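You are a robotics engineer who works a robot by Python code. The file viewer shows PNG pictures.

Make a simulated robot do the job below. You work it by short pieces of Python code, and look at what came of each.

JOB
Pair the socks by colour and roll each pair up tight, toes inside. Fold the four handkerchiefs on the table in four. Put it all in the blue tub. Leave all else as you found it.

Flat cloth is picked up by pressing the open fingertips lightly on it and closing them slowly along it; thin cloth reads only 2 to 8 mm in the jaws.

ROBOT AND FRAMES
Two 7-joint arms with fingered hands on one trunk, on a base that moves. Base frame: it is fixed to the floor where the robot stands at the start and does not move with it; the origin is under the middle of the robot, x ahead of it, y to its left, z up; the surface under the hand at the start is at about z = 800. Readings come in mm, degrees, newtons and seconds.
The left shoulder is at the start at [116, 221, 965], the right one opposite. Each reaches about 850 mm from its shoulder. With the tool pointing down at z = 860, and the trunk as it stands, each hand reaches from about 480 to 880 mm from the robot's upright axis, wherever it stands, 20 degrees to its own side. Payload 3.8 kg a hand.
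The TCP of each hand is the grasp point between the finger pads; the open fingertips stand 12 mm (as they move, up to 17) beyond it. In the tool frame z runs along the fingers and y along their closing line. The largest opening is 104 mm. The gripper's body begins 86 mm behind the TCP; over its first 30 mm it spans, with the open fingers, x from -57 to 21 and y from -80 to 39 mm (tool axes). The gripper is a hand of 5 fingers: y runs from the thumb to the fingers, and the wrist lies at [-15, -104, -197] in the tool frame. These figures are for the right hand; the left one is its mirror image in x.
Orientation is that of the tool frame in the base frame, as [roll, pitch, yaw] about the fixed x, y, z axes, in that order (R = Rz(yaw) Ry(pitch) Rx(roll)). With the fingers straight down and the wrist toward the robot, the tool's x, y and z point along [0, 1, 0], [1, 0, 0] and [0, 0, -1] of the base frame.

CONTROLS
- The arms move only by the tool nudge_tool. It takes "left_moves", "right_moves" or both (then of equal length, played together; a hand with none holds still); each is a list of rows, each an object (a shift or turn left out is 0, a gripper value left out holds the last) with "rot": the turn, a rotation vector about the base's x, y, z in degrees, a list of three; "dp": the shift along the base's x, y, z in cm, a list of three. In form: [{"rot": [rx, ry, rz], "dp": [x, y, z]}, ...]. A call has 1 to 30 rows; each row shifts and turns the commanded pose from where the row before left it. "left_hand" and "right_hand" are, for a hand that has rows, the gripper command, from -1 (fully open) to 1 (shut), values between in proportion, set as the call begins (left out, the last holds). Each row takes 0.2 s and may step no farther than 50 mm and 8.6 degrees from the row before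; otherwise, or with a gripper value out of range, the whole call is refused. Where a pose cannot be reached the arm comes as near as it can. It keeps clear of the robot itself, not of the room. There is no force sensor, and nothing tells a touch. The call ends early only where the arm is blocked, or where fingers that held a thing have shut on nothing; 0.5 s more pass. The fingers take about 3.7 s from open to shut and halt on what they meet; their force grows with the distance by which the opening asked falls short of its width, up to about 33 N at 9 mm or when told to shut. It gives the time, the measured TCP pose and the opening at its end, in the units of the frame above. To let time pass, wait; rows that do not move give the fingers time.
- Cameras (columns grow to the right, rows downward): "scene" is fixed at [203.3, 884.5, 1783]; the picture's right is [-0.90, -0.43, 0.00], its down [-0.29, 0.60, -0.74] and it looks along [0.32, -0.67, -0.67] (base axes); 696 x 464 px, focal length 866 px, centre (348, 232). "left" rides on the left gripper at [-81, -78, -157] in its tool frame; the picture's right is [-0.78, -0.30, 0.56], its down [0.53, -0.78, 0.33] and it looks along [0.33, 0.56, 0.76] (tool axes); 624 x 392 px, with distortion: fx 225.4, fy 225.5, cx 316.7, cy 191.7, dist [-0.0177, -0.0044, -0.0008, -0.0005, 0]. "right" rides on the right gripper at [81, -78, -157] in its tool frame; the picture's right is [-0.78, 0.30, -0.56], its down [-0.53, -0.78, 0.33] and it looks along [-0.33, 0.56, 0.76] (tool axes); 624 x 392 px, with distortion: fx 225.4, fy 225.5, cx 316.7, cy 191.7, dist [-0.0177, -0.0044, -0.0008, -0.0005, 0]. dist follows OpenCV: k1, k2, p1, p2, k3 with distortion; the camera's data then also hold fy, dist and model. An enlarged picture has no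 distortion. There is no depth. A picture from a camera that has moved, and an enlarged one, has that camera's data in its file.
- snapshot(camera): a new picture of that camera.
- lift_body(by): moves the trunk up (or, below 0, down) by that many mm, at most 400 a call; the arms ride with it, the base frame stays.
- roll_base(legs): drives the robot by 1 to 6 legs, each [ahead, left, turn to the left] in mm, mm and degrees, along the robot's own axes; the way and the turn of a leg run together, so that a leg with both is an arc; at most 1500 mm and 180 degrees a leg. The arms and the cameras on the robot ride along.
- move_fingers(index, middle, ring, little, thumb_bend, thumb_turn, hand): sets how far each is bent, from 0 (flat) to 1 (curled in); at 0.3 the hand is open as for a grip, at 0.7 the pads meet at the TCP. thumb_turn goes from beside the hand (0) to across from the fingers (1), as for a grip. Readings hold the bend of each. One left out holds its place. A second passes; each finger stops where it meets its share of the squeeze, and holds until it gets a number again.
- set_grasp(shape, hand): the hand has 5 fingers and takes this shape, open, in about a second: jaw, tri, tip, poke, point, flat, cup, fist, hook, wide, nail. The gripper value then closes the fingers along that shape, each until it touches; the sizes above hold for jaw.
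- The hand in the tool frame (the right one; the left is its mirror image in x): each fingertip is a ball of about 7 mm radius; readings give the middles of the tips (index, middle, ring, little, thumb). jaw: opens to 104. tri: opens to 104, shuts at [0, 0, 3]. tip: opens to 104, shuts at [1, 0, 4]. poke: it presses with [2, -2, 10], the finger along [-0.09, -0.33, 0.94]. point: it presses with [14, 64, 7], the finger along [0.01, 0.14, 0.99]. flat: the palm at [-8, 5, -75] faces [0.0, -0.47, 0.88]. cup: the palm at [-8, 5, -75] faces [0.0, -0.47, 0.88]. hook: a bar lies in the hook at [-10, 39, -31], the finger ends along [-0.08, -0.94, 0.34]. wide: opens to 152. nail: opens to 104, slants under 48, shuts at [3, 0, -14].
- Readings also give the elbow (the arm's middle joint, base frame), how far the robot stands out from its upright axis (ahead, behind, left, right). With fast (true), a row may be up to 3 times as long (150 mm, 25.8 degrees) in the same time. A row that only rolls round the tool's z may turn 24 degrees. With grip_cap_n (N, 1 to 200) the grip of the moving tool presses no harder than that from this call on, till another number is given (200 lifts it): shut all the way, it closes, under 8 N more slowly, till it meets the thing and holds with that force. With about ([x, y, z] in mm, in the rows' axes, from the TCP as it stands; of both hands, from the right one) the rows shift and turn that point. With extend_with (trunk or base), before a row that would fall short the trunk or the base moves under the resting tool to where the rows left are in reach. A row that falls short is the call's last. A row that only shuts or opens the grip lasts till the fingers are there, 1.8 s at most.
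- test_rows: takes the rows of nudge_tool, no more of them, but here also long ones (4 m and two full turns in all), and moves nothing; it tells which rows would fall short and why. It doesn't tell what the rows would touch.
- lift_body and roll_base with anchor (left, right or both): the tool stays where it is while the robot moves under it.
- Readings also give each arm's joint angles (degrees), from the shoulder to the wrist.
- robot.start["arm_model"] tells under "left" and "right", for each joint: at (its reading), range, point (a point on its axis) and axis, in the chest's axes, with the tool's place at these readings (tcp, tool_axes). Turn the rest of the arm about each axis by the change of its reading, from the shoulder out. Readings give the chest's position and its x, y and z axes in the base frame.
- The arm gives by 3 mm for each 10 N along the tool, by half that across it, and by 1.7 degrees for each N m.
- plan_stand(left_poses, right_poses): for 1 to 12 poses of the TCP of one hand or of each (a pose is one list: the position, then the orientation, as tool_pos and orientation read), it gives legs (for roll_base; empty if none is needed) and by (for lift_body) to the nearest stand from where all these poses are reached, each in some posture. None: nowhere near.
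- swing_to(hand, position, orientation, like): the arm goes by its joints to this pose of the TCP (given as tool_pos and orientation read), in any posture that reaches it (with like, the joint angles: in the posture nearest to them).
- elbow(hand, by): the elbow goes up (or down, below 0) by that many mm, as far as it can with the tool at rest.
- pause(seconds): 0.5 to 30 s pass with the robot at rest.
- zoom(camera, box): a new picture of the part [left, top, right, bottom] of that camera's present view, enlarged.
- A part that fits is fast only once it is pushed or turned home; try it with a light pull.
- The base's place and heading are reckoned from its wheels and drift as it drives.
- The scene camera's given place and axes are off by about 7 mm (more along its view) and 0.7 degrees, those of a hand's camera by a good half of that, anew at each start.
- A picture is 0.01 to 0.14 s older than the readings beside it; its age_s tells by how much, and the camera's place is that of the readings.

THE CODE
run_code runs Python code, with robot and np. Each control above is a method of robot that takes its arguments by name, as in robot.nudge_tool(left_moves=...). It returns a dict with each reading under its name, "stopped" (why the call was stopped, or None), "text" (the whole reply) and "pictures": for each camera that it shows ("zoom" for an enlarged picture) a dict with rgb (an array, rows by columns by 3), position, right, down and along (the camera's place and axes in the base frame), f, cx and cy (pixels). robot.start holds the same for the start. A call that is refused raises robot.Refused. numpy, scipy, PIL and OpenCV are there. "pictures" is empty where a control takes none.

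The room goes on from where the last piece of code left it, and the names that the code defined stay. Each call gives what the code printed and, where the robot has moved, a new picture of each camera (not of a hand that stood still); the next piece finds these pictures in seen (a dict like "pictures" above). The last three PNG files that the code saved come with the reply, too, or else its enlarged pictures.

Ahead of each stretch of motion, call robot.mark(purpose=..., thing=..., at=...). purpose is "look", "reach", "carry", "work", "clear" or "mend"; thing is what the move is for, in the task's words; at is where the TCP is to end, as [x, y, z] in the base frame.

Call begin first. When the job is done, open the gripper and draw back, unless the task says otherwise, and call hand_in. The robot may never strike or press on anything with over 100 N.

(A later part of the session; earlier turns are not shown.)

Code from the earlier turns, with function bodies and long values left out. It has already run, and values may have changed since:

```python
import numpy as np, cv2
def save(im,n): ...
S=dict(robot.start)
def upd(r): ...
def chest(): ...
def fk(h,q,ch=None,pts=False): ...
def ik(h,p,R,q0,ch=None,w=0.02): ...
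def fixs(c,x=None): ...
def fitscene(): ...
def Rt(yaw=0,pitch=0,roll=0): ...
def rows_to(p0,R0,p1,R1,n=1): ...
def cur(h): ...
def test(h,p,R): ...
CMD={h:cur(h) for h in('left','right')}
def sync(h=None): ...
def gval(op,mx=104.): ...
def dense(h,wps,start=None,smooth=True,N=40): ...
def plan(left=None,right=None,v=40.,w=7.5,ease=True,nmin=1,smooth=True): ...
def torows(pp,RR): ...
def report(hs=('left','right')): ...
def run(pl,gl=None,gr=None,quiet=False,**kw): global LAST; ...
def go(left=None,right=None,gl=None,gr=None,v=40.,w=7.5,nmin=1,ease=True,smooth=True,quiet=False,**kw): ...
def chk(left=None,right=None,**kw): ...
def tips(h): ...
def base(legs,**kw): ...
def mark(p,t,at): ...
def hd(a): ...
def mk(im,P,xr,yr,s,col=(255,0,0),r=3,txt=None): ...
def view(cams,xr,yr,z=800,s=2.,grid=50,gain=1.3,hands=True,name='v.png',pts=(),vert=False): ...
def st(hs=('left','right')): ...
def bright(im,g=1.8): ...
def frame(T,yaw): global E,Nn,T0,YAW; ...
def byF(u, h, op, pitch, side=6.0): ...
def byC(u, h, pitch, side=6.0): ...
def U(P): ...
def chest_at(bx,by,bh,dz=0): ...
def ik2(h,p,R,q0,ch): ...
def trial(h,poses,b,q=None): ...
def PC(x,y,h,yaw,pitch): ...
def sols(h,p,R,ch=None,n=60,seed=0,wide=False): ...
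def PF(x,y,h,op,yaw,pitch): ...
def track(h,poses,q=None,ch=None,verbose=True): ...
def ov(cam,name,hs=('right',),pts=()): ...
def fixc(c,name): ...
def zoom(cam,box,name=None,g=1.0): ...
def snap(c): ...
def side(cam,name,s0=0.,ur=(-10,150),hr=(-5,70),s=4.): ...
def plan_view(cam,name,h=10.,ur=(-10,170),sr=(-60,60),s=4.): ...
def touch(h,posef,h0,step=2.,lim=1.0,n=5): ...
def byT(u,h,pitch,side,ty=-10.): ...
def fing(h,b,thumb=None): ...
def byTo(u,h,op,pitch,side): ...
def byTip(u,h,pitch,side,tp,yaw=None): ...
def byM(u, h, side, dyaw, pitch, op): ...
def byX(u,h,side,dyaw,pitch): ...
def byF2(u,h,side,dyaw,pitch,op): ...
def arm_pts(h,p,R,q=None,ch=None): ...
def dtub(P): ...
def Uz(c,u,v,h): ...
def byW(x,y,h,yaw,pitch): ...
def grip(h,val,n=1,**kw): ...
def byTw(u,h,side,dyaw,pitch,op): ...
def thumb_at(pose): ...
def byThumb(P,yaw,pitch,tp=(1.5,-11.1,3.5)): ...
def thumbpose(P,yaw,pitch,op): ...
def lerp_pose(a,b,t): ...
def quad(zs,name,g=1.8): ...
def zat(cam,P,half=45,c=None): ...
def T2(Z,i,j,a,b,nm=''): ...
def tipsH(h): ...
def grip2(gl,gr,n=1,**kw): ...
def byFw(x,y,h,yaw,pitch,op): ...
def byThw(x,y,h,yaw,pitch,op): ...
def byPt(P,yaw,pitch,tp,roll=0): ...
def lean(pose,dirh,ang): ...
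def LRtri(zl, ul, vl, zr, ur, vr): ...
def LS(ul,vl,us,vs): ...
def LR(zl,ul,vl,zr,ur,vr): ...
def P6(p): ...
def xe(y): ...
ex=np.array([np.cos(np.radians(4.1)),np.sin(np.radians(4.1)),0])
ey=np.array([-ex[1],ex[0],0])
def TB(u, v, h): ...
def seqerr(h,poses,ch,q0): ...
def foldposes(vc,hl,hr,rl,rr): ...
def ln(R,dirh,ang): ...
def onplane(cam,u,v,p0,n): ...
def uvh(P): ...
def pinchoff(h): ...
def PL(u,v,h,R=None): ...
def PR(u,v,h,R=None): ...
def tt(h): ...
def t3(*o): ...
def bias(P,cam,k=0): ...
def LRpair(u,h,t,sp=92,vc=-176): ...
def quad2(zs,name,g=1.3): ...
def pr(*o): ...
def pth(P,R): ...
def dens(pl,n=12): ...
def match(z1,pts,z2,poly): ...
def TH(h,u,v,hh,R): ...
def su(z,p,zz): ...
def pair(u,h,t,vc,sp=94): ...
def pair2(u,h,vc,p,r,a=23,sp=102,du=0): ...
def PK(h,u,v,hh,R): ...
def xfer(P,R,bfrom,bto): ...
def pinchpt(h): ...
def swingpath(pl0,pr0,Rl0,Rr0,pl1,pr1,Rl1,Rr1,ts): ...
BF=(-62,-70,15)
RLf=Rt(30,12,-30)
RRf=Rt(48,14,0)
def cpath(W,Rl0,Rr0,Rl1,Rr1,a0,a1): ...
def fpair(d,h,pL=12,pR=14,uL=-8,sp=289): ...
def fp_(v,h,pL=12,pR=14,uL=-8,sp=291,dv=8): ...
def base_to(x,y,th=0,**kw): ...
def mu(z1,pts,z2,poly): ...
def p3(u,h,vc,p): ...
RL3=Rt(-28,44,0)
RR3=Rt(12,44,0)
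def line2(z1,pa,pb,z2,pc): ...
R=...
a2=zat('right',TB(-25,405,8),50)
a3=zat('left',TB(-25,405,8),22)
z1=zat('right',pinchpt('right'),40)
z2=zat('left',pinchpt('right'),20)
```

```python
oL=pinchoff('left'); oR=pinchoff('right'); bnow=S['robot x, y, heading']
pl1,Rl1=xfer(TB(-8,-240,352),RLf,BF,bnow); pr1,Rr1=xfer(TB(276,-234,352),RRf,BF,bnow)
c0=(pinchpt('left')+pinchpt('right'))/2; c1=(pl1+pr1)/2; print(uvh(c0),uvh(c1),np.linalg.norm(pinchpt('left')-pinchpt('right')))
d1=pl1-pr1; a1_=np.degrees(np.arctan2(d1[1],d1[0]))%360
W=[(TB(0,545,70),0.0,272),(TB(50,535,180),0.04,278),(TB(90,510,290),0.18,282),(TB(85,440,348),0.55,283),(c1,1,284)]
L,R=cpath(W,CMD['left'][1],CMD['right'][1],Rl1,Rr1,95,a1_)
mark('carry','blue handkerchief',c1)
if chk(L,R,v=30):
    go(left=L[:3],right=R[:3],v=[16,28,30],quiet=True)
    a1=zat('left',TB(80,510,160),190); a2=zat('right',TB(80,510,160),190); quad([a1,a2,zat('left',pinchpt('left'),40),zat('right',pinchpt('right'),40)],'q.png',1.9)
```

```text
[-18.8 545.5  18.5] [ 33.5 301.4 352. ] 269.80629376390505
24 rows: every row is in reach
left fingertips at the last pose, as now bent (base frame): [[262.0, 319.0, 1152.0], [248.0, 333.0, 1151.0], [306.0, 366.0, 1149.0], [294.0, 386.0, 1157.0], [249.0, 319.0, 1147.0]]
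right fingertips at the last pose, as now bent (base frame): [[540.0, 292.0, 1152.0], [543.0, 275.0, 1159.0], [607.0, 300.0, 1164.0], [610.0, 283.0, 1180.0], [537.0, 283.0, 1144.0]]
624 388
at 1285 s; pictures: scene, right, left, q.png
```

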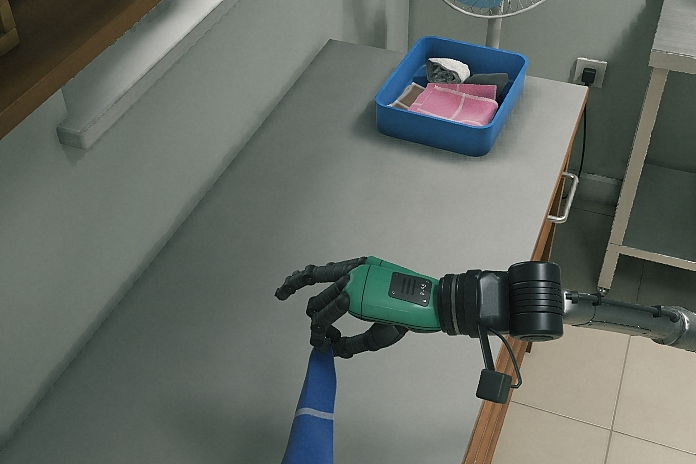

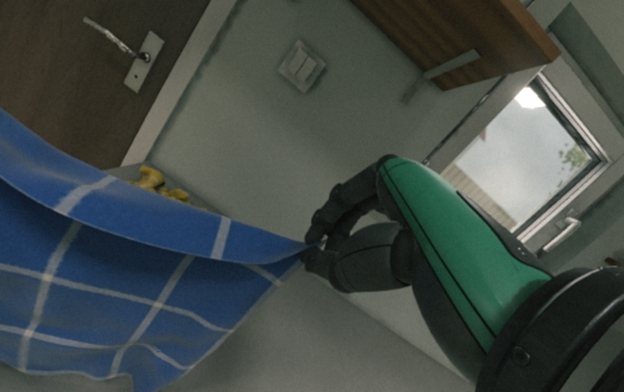

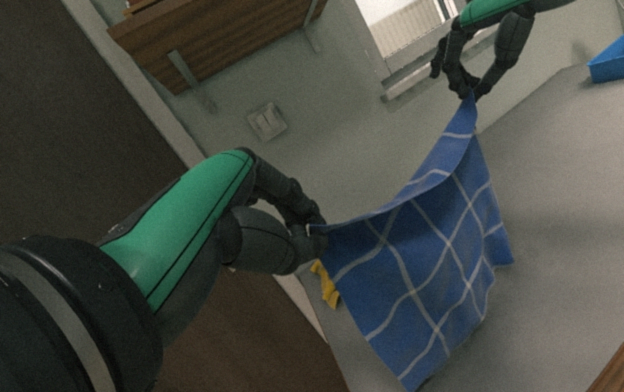

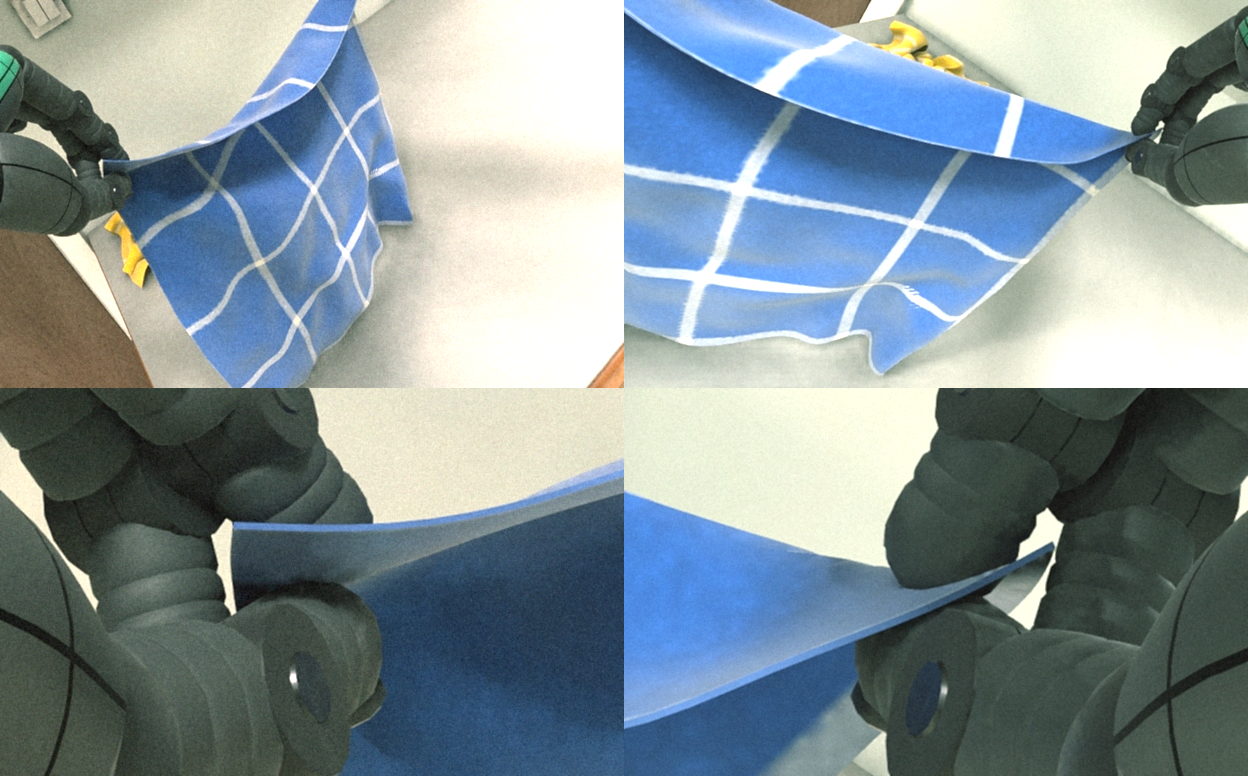

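```python
W=[(TB(0,545,70),0.0,272),(TB(50,535,180),0.04,278),(TB(90,510,290),0.18,282),(TB(85,440,348),0.55,294),(c1+4*ex,1,297)]
L,R=cpath(W,RL3,RR3,Rl1,Rr1,95,a1_)
if chk(L[3:],R[3:],v=30):
    go(left=L[3:],right=R[3:],v=30)
    a1=zat('left',c1,170); a2=zat('right',c1,170); s1=zat('scene',c1-[0,0,80],190); quad([a1,a2,s1],'q.png',1.7)
```

```text
14 rows: every row is in reach
left fingertips at the last pose, as now bent (base frame): [[259.0, 320.0, 1152.0], [245.0, 334.0, 1151.0], [303.0, 367.0, 1149.0], [292.0, 387.0, 1157.0], [246.0, 320.0, 1147.0]]
right fingertips at the last pose, as now bent (base frame): [[551.0, 292.0, 1153.0], [553.0, 275.0, 1159.0], [618.0, 300.0, 1164.0], [620.0, 283.0, 1181.0], [547.0, 283.0, 1144.0]]
left: tcp [ 253.5  323.8 1150.3] err [ 0.5 -1.3  0.4] rot [ 0.1  0.  -0.1] open 0.0 elbow [  94.  716. 1297.] q [145 -13 -88  86  77 -83 127]
right: tcp [ 554.1  288.2 1149.8] err [-0.6 -1.5 -0.3] rot [ 0.2  0.2 -0.2] open 0.0 elbow [ 170.  212. 1134.] q [103  37 -38  47  77 -83 -28]
624 388
at 1289 s; pictures: scene, right, left, q.png
```

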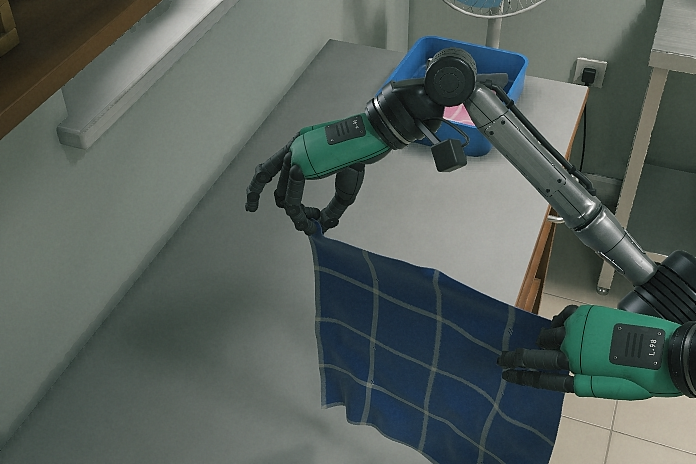

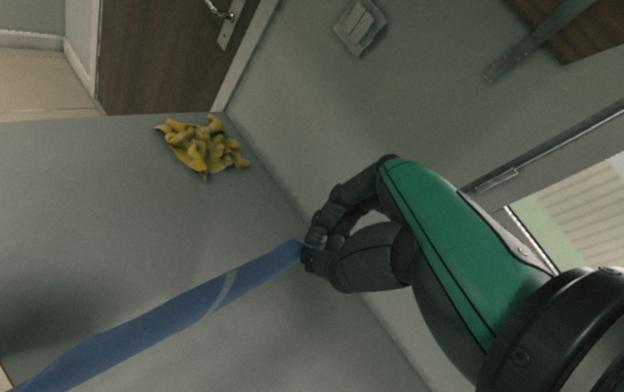

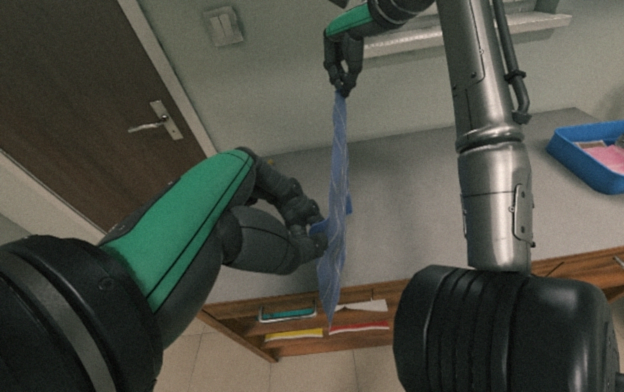

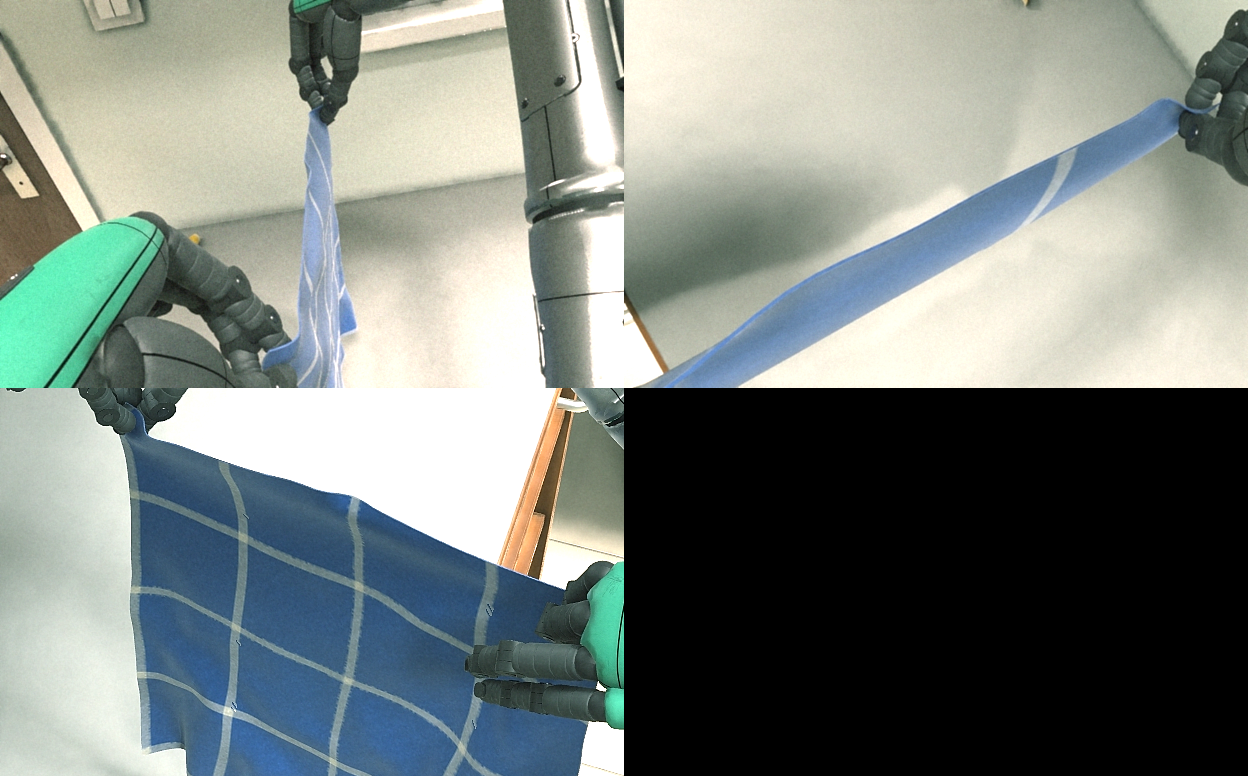

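```python
mark('carry','blue handkerchief',TB(135,-237,352))
base_to(*BF); sync('left'); sync('right')
print(uvh(pinchpt('left')),uvh(pinchpt('right')))
vv=uvh(pinchpt('left'))[1]
s1=zat('scene',TB(130,vv,170),160); a1=zat('left',TB(-10,vv,30),60); a2=zat('right',TB(130,vv,30),120); s2=zat('scene',TB(0,vv,30),50)
quad([a1,a2,s2],'q.png',1.5); save(bright(s1['rgb'],1.5),'s.png')
```

```text
base [-60.0, -81.6, 15.4] None
[  -6.9 -247.7  352.2] [ 288.9 -240.4  351.8]
624 388
at 1294 s; pictures: scene, right, left, q.png, s.png
```

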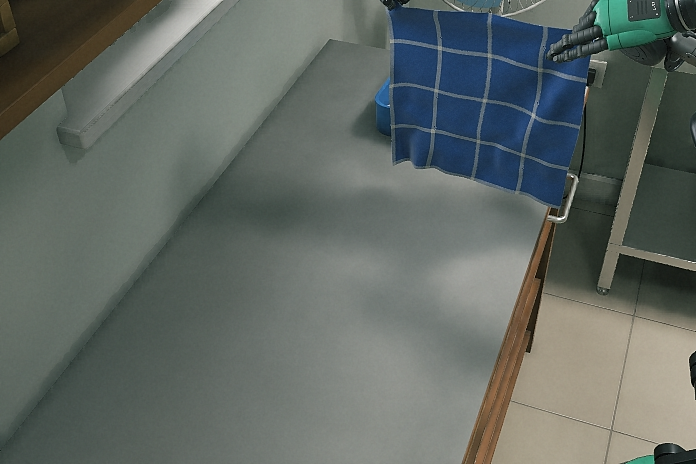

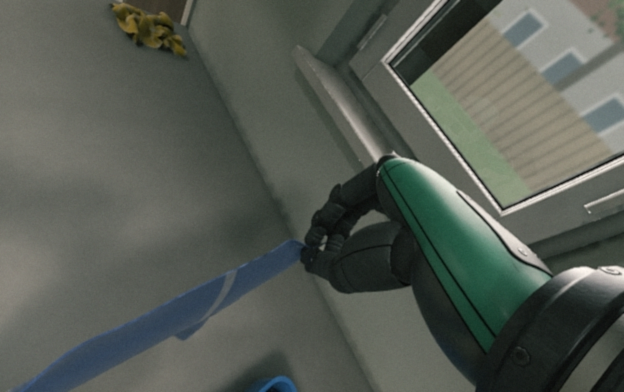

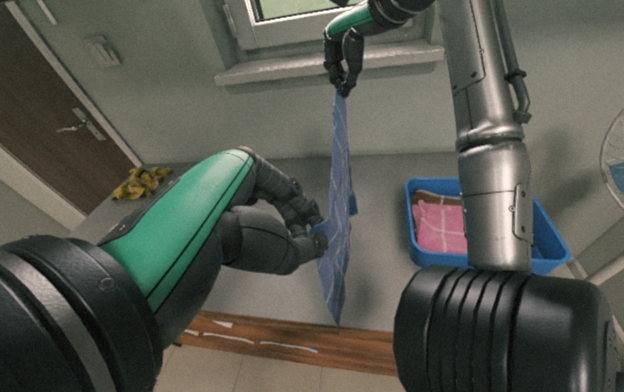

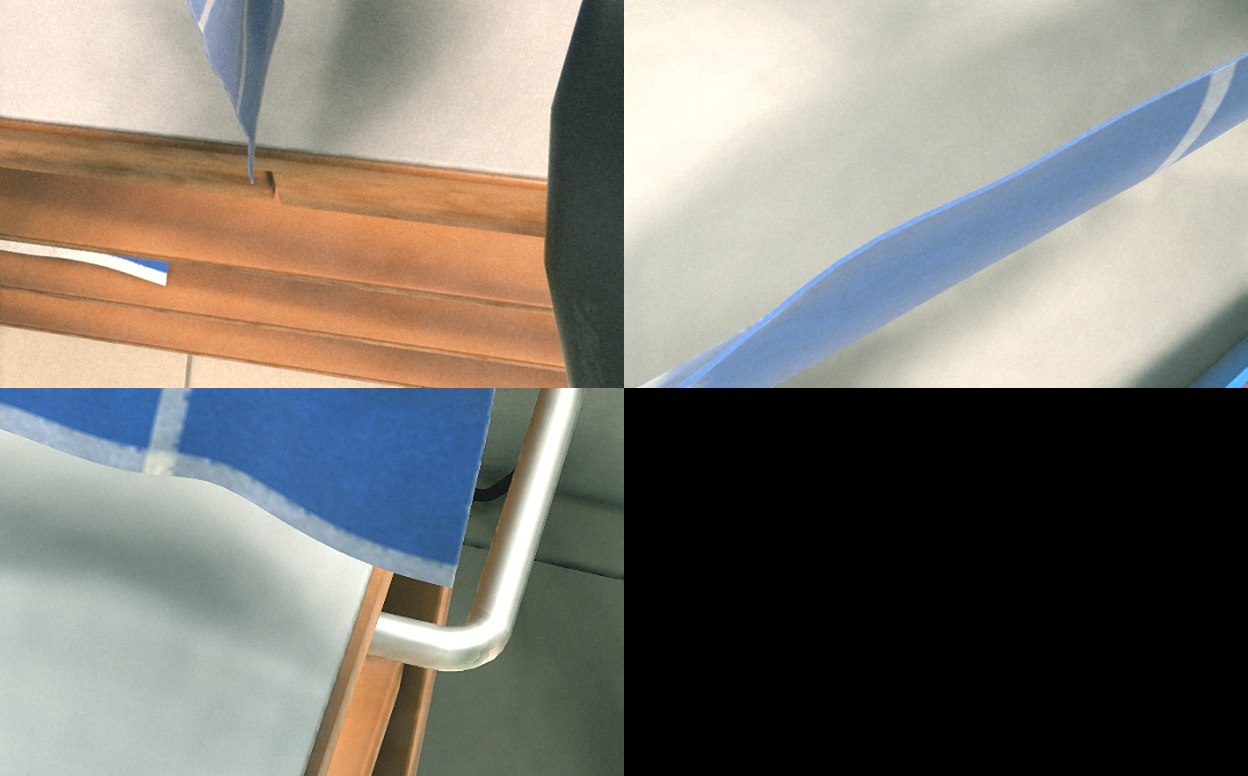

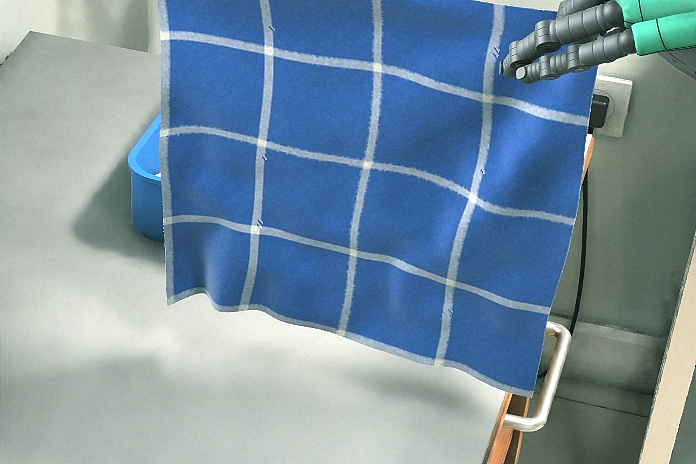

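```python
print('rim L',su(a1,(3,116),794),su(a1,(545,179),794))
print('near corner',t3((a1,251,184),(s2,452,199)))
for vv in (-247,-240):
    print([np.round(uvh(onplane(s1,*p,TB(0,vv,0),ey))).tolist() for p in [(531,397),(438,365),(342,336),(244,310),(168,304)]])
print('scene rim',su(s2,(372,180),797),su(s2,(305,385),797), 'near corner L cam', [su(a1,(251,184),zz).tolist() for zz in (835,845)])
```

```text
rim L [   6. -114.   -3.] [  14. -333.   -3.]
near corner (array([ -20.8, -229.8,   64.2]), np.float64(2.7))
[[-23.0, -247.0, 58.0], [50.0, -247.0, 68.0], [126.0, -247.0, 74.0], [206.0, -247.0, 77.0], [269.0, -247.0, 65.0]]
[[-23.0, -240.0, 64.0], [49.0, -240.0, 73.0], [125.0, -240.0, 79.0], [204.0, -240.0, 82.0], [267.0, -240.0, 71.0]]
scene rim [   3. -306.    0.] [   2. -225.   -0.] near corner L cam [[-12.0, -227.0, 38.0], [-15.0, -228.0, 48.0]]
at 1294 s; pictures: none, as the robot has not moved
```

```python
print('drawer gap',su(a1,(272,172),767))
v0=-240
def fq(v,h,pL=12,pR=14,u0=-5,sp=296,dv=9):
    u=u0-0.035*(v-v0); return PL(u,v,h,Rt(31,pL,-30)),PR(u+sp,v+dv,h,Rt(49,pR,0))
mark('work','blue handkerchief',TB(140,v0+216,136))
W=[fq(v0,319),fq(v0+14,306),fq(v0+74,286,10,12),fq(v0+128,238,8,10),fq(v0+178,184,8,10),fq(v0+214,136,8,10)]
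if chk([w[0] for w in W],[w[1] for w in W],v=24):
    go(left=[w[0] for w in W],right=[w[1] for w in W],v=[14,14,26,26,26,22])
    s1=zat('scene',TB(130,v0+60,30),150); a1=zat('left',TB(0,v0+90,0),110); a2=zat('right',TB(280,v0+90,0),100); f1=zat('left',TB(290,v0+90,0),50)
    quad([a1,a2,f1,s1],'q.png',1.5)
```

```text
drawer gap [   8. -226.  -30.]
15 rows: every row is in reach
left fingertips at the last pose, as now bent (base frame): [[381.0, -24.0, 935.0], [363.0, -13.0, 934.0], [413.0, 31.0, 928.0], [398.0, 49.0, 937.0], [367.0, -27.0, 931.0]]
right fingertips at the last pose, as now bent (base frame): [[670.0, 9.0, 937.0], [677.0, -5.0, 944.0], [734.0, 33.0, 944.0], [741.0, 18.0, 961.0], [668.0, 0.0, 929.0]]
left: tcp [373.2 -20.  934. ] err [-0.1  2.1  0.2] rot [-0.1 -0.3 -0.1] open 0.0 elbow [ 160.  310. 1212.] q [ 127   25 -114  134   43  -74  147]
right: tcp [675.6   7.9 934.1] err [0.7 1.7 0.4] rot [-0.   0.  -0.1] open 0.0 elbow [ 341. -295. 1026.] q [ 81  22 -48  61  62 -61  -9]
624 388
at 1299 s; pictures: scene, right, left, q.png
```

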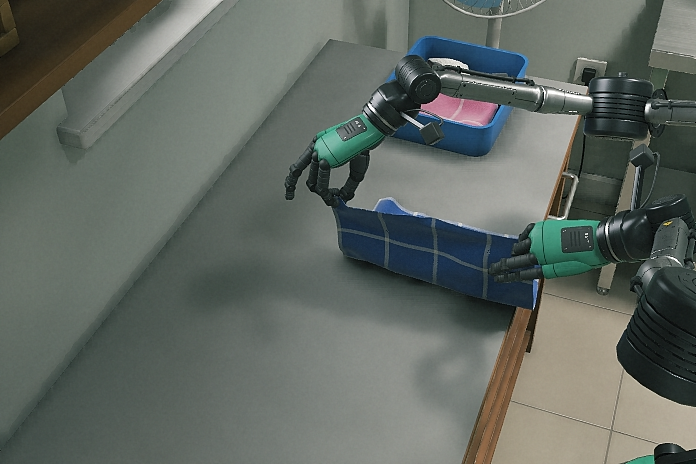

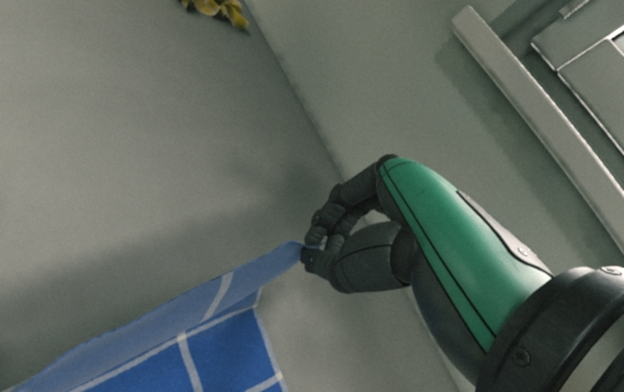

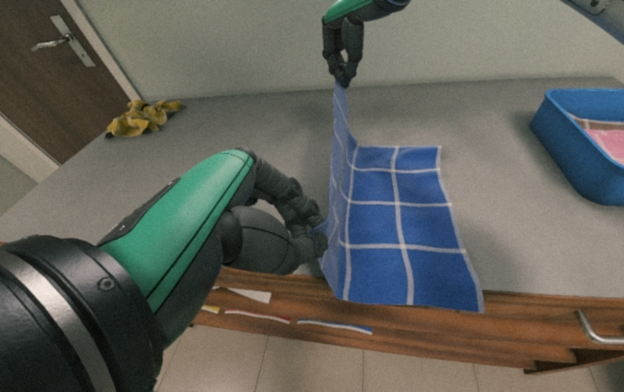

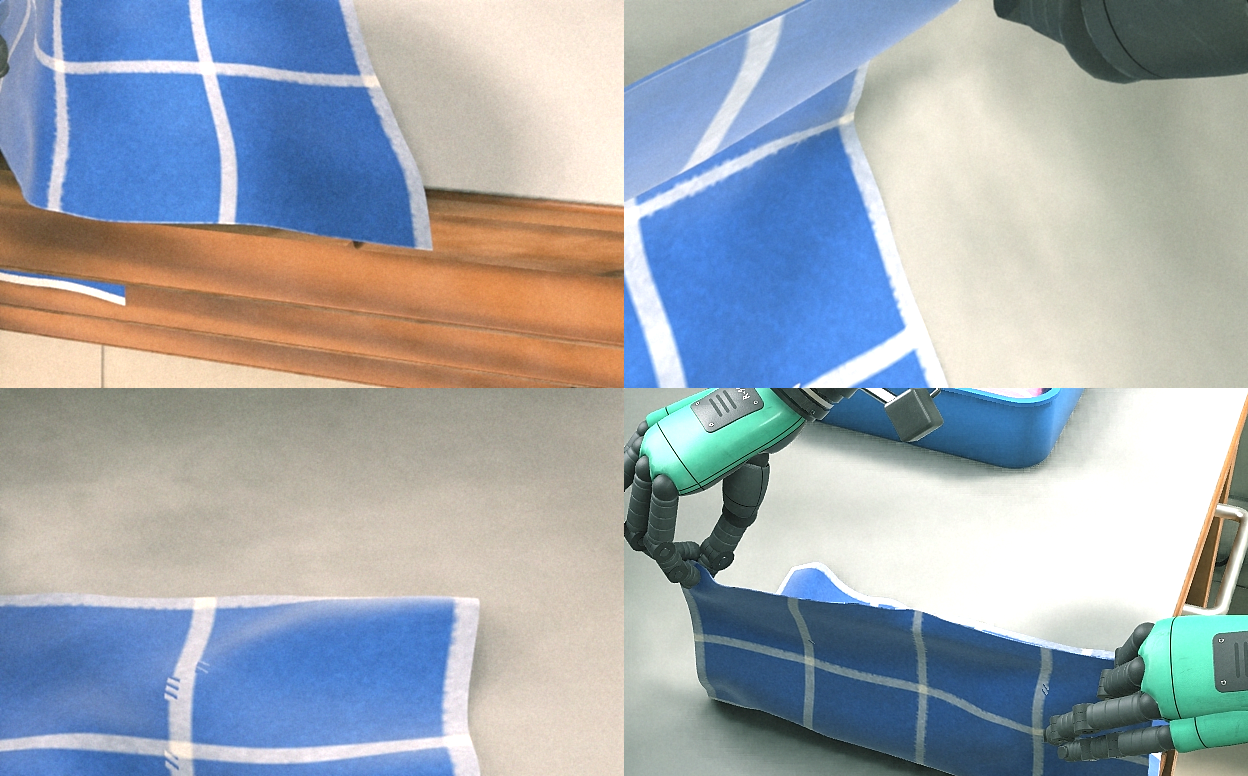

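```python
Z=795
print('near corner',su(a1,(431,249),792),'quarter',su(a1,(228,223),794),'mid',su(a1,(56,210),797),'rim',su(a1,(428,188),794),su(a1,(620,206),794))
print('edge at 80',su(a1,(380,82),Z),'mid at 80',su(a1,(58,66),Z),'quarter at 80',su(a1,(208,69),Z))
print('far corner',su(f1,(479,210),800),'far quarter',su(f1,(205,212),Z),'edge',su(f1,(470,352),Z),'| right cam',su(a2,(298,338),Z),su(a2,(228,118),797))
```

```text
near corner [ -17. -199.   -5.] quarter [ -19. -118.   -3.] mid [-25. -42.   0.] rim [   8. -204.   -3.] [  11. -276.   -3.]
edge at 80 [  58. -196.   -2.] mid at 80 [ 50. -36.  -2.] quarter at 80 [  56. -114.   -2.]
far corner [ 280. -199.    3.] far quarter [ 285. -117.   -2.] edge [ 219. -188.   -2.] | right cam [ 284. -130.   -2.] [286. -49.   0.]
at 1299 s; pictures: none, as the robot has not moved
```

```python
mark('work','blue handkerchief',TB(140,-168,20))
W=[fq(-62,131,10,12,u0=-3,dv=4),fq(-110,111,14,15,u0=-3,dv=4),fq(-147,76,18,18,u0=-3,dv=4),fq(-165,40,22,20,u0=-3,dv=4),fq(-171,21,24,20,u0=-3,dv=4)]
if chk([w[0] for w in W],[w[1] for w in W],v=22):
    go(left=[w[0] for w in W],right=[w[1] for w in W],v=[20,24,24,20,12])
    s1=zat('scene',TB(130,-130,10),150); a1=zat('left',TB(-10,-170,0),80); a2=zat('right',TB(280,-170,0),80); s2=zat('left',TB(150,-150,0),130)
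    quad([a1,a2,s2,s1],'q.png',1.5)
```

```text
11 rows: every row is in reach
left fingertips at the last pose, as now bent (base frame): [[398.0, -169.0, 822.0], [380.0, -157.0, 818.0], [429.0, -114.0, 831.0], [412.0, -98.0, 838.0], [386.0, -171.0, 814.0]]
right fingertips at the last pose, as now bent (base frame): [[687.0, -141.0, 822.0], [694.0, -156.0, 828.0], [750.0, -118.0, 840.0], [755.0, -135.0, 856.0], [687.0, -149.0, 813.0]]
left: tcp [ 390.2 -165.2  820. ] err [-0.4  1.5  0.9] rot [-0.1 -0.2 -0.3] open 0.0 elbow [ 223.  162. 1021.] q [  87   -7 -111  104    7  -98  140]
right: tcp [ 692.4 -142.1  822.2] err [-0.3  1.3  2.5] rot [ 0.2 -0.1  0.1] open 0.0 elbow [ 287. -395.  960.] q [ 59  40 -37  66  82 -44 -36]
624 388
at 1302 s; pictures: scene, right, left, q.png
```

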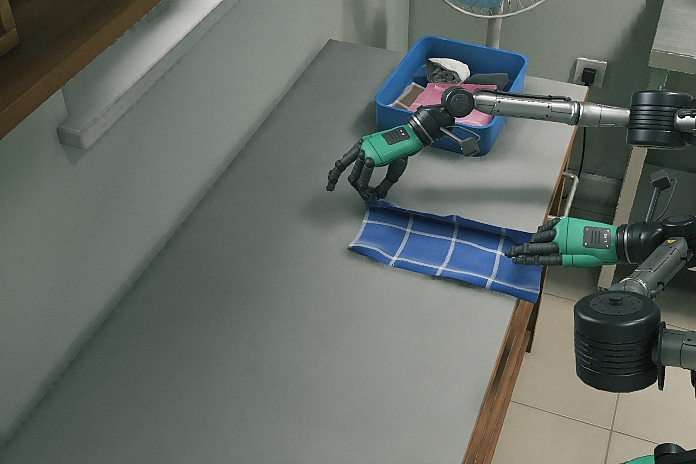

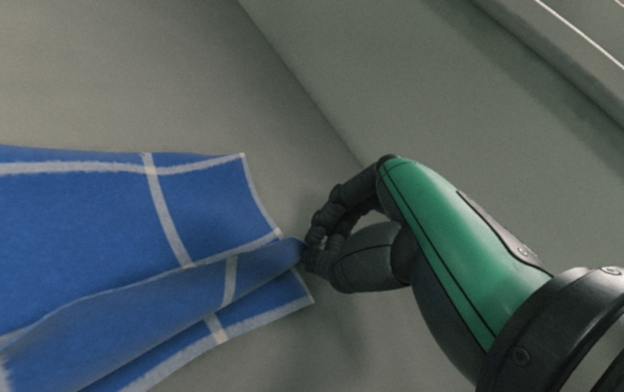

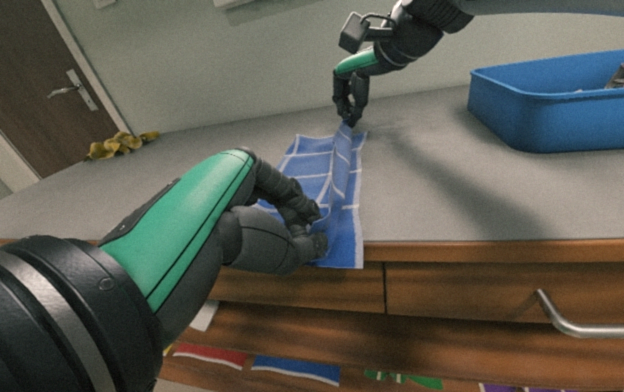

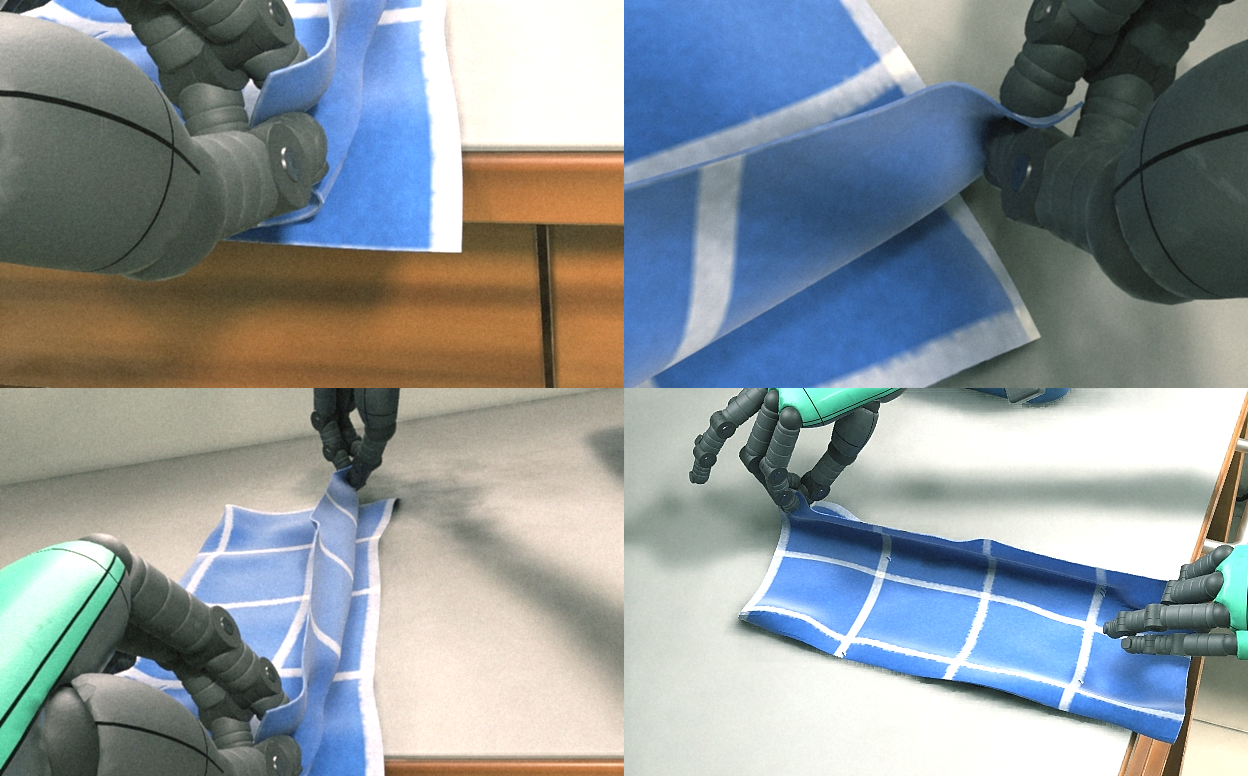

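```python
cr=snap('right'); cl=snap('left')
print('R cam: top quarter far end',su(a2,(272,62),799),'bottom far corner',su(a2,(415,337),796),'bottom edge',su(cr,(220,342),796),su(cr,(135,388),796),'mid',[su(cr,(243,155),zz).tolist() for zz in (812,820)],[su(cr,(60,168),zz).tolist() for zz in (805,812)])
print('L cam: bottom near corner',su(a1,(461,252),792),'bottom edge',su(s2,(378,205),796),su(s2,(380,288),796),'top quarter',su(s2,(305,250),799),su(s2,(282,285),799))
print('scene: bottom far',su(s1,(195,118),800),'top quarter',[su(s1,p,802).tolist() for p in [(160,166),(258,187),(362,212),(473,240)]],'mid',[su(s1,p,812).tolist() for p in [(125,222),(218,255),(330,275),(450,305)]])
```

```text
R cam: top quarter far end [ 284. -139.    2.] bottom far corner [ 288. -206.   -1.] bottom edge [ 210. -194.   -1.] [ 171. -192.   -1.] mid [[276.0, -62.0, 15.0], [268.0, -70.0, 23.0]] [[158.0, -76.0, 8.0], [158.0, -82.0, 15.0]]
L cam: bottom near corner [ -20. -203.   -5.] bottom edge [ 134. -192.   -1.] [  56. -198.   -1.] top quarter [  86. -158.    2.] [  57. -152.    2.]
scene: bottom far [ 278. -218.    3.] top quarter [[282.0, -155.0, 5.0], [207.0, -159.0, 5.0], [129.0, -161.0, 5.0], [48.0, -161.0, 5.0]] mid [[280.0, -79.0, 15.0], [207.0, -72.0, 15.0], [129.0, -81.0, 15.0], [44.0, -83.0, 15.0]]
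at 1302 s; pictures: none, as the robot has not moved
```

```python
mark('mend','blue handkerchief',TB(140,-178,24))
kw=dict(u0=-2,dv=2)
W=[fq(-150,52,20,18,**kw),fq(-100,104,14,14,**kw),fq(-45,140,10,10,**kw),fq(-30,134,10,10,**kw),fq(-66,128,10,10,**kw),fq(-100,99,12,12,**kw),fq(-130,70,14,14,**kw),fq(-160,41,17,15,**kw),fq(-178,24,20,16,**kw)]
if chk([w[0] for w in W],[w[1] for w in W],v=22):
    go(left=[w[0] for w in W],right=[w[1] for w in W],v=[20,26,26,12,20,22,22,20,12])
    s1=zat('scene',TB(130,-130,10),150); a1=zat('left',TB(-10,-170,0),80); a2=zat('right',TB(280,-170,0),80); s2=zat('left',TB(150,-150,0),130)
    quad([a1,a2,s2,s1],'q.png',1.5)
```

```text
19 rows: every row is in reach
left fingertips at the last pose, as now bent (base frame): [[400.0, -175.0, 825.0], [382.0, -164.0, 822.0], [432.0, -120.0, 830.0], [415.0, -104.0, 837.0], [387.0, -178.0, 818.0]]
right fingertips at the last pose, as now bent (base frame): [[689.0, -150.0, 825.0], [696.0, -165.0, 831.0], [753.0, -126.0, 839.0], [758.0, -143.0, 855.0], [688.0, -158.0, 817.0]]
left: tcp [ 392.4 -171.5  822.4] err [0.  2.1 0.4] rot [ 0.2 -0.   0. ] open 0.0 elbow [210. 171. 984.] q [  79   -4 -104  103    3  -97  131]
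right: tcp [ 695.  -151.1  822.8] err [0.4 1.1 0.5] rot [-0.2 -0.1  0.1] open 0.0 elbow [ 296. -390.  970.] q [ 62  40 -39  64  80 -49 -34]
624 388
at 1306 s; pictures: scene, right, left, q.png
```

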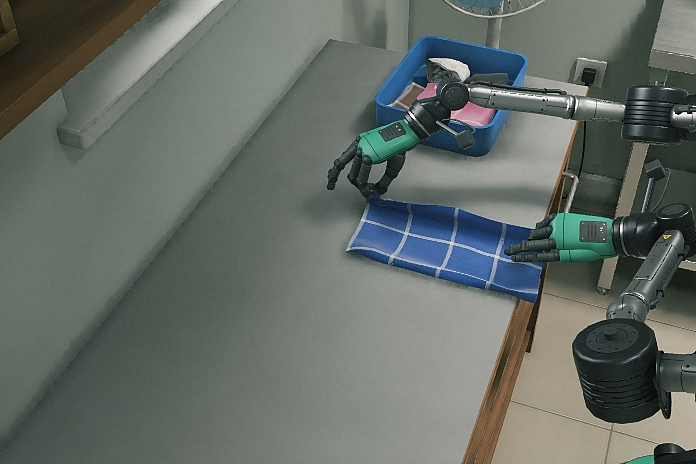

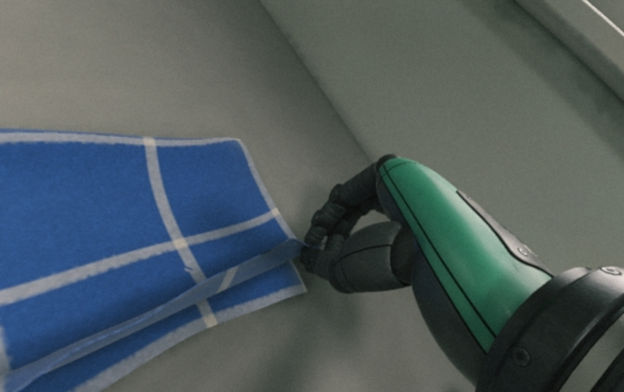

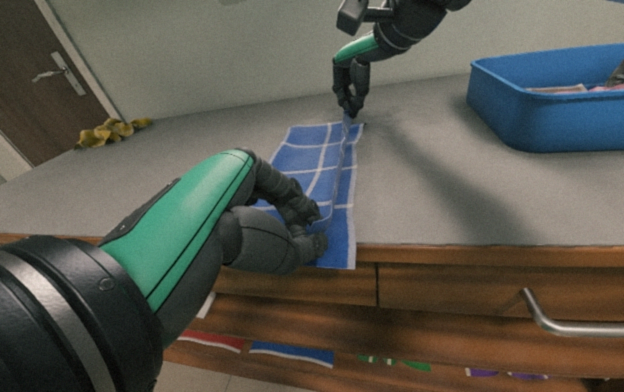

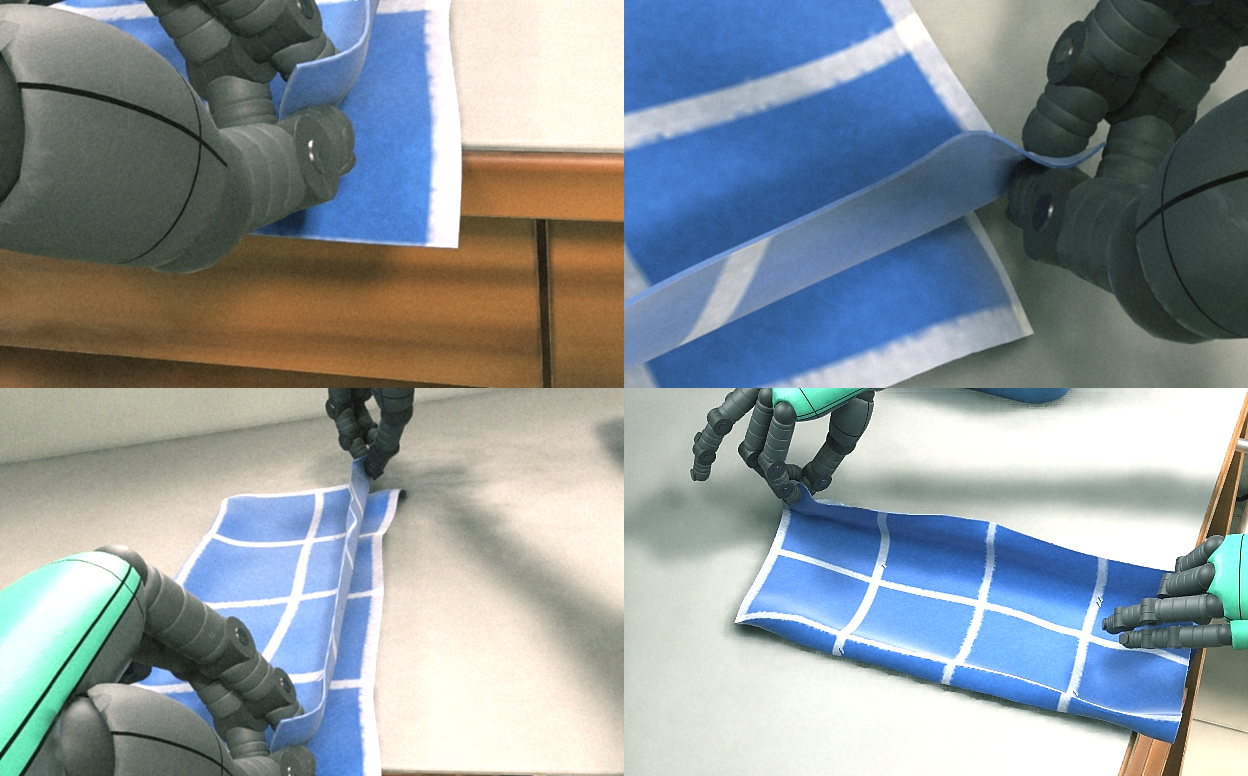

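```python
cr=snap('right'); cl=snap('left')
print('R cam: top quarter',su(a2,(285,35),799),su(cr,(180,243),799),su(cr,(0,298),799),'bottom far corner',su(a2,(408,334),796),'bottom edge',su(cr,(212,326),796))
print('L cam: bottom near corner',su(a1,(458,248),792),'bottom edge',su(s2,(382,205),796),su(s2,(373,298),796),'top quarter',su(s2,(300,208),799),su(s2,(282,268),799))
```

```text
R cam: top quarter [ 290. -132.    2.] [ 208. -139.    2.] [ 135. -145.    2.] bottom far corner [ 289. -206.   -1.] bottom edge [ 212. -194.   -1.]
L cam: bottom near corner [ -18. -203.   -5.] bottom edge [ 137. -193.   -1.] [  56. -195.   -1.] top quarter [ 134. -145.    2.] [  76. -147.    2.]
at 1306 s; pictures: none, as the robot has not moved
```

```python
mark('mend','blue handkerchief',TB(140,-168,24))
W=[fq(-140,64,17,16,**kw),fq(-85,112,13,13,**kw),fq(-25,122,10,10,**kw),fq(18,84,10,10,**kw),fq(22,56,10,10,**kw),fq(-20,50,12,12,**kw),fq(-85,44,15,14,**kw),fq(-138,36,18,16,**kw),fq(-167,24,20,16,**kw)]
if chk([w[0] for w in W],[w[1] for w in W],v=22):
    go(left=[w[0] for w in W],right=[w[1] for w in W],v=[22,26,26,22,14,18,24,22,12])
    s1=zat('scene',TB(130,-130,10),150); a1=zat('left',TB(-10,-170,0),80); a2=zat('right',TB(280,-170,0),80); s2=zat('left',TB(150,-150,0),130)
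    quad([a1,a2,s2,s1],'q.png',1.5)
```

```text
23 rows: every row is in reach
left fingertips at the last pose, as now bent (base frame): [[399.0, -164.0, 825.0], [381.0, -153.0, 822.0], [431.0, -109.0, 830.0], [414.0, -93.0, 837.0], [386.0, -167.0, 817.0]]
right fingertips at the last pose, as now bent (base frame): [[688.0, -138.0, 825.0], [695.0, -154.0, 831.0], [752.0, -115.0, 839.0], [758.0, -132.0, 855.0], [687.0, -147.0, 817.0]]
left: tcp [ 391.4 -160.5  822.2] err [0.2 2.1 0.2] rot [-0.1  0.1  0.2] open 0.0 elbow [188. 185. 948.] q [ 70   0 -98 105  -5 -96 124]
right: tcp [ 693.9 -139.4  823.5] err [0.5 1.9 1.2] rot [ 0.  -0.   0.2] open 0.0 elbow [ 297. -386.  971.] q [ 63  39 -40  64  79 -48 -33]
624 388
at 1311 s; pictures: scene, right, left, q.png
```

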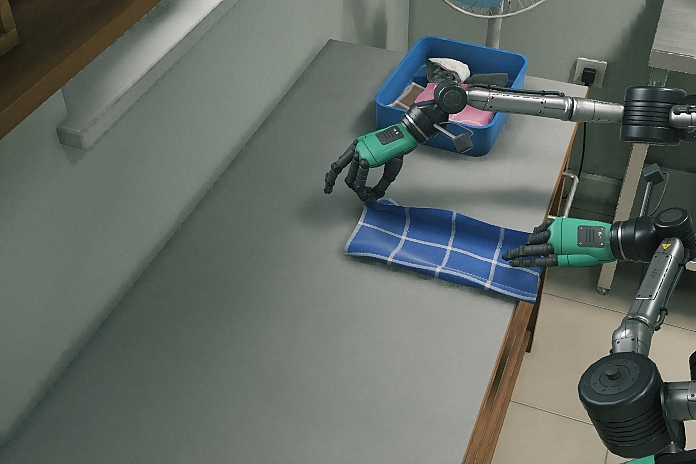

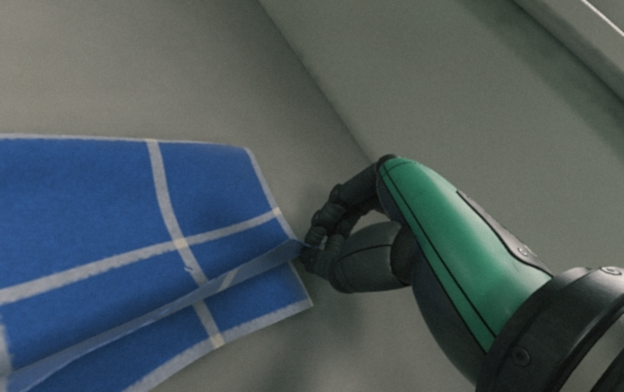

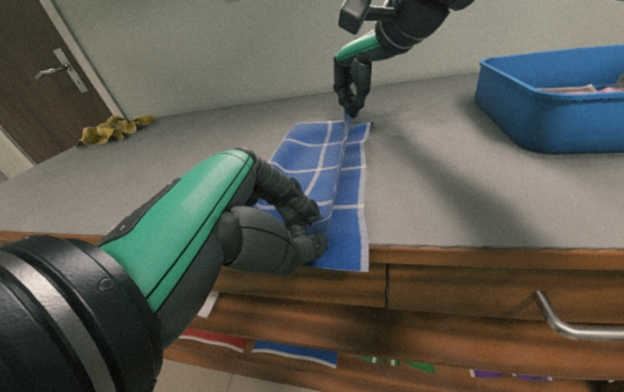

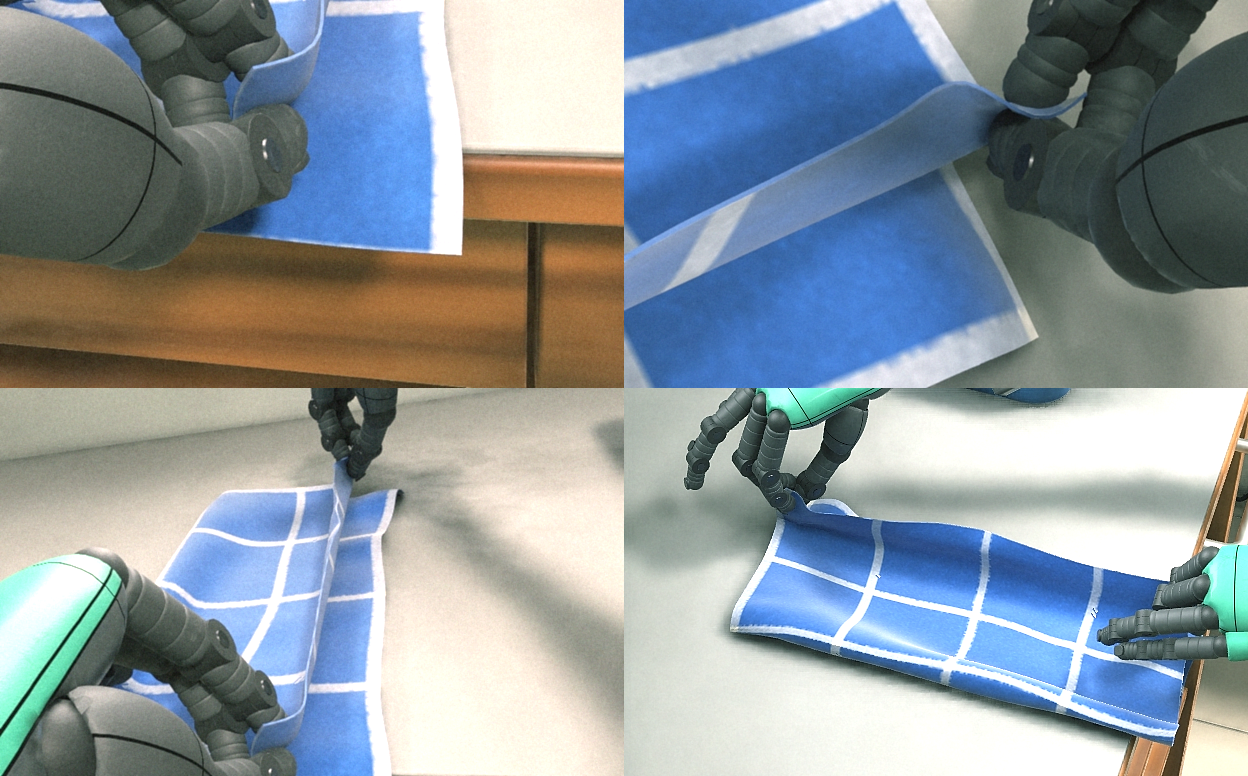

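```python
mark('clear','blue handkerchief',TB(140,-200,70))
for h in ('left','right'): upd(robot.move_fingers(thumb_bend=.45,hand=h))
upd(robot.pause(seconds=0.5))
for h in ('left','right'): print(np.round([uvh(p) for p in tips(h)]).tolist())
s1=zat('scene',TB(130,-130,10),150); a1=zat('left',TB(-10,-170,0),80); a2=zat('right',TB(280,-170,0),80); s2=zat('left',TB(150,-150,0),130)
quad([a1,a2,s2,s1],'q.png',1.5)
```

```text
[[-12.0, -166.0, 30.0], [-16.0, -152.0, 25.0], [38.0, -111.0, 32.0], [22.0, -94.0, 39.0], [-38.0, -179.0, 8.0]]
[[284.0, -168.0, 36.0], [299.0, -174.0, 34.0], [358.0, -140.0, 42.0], [363.0, -157.0, 59.0], [272.0, -188.0, 12.0]]
624 388
at 1315 s; pictures: scene, right, left, q.png
```

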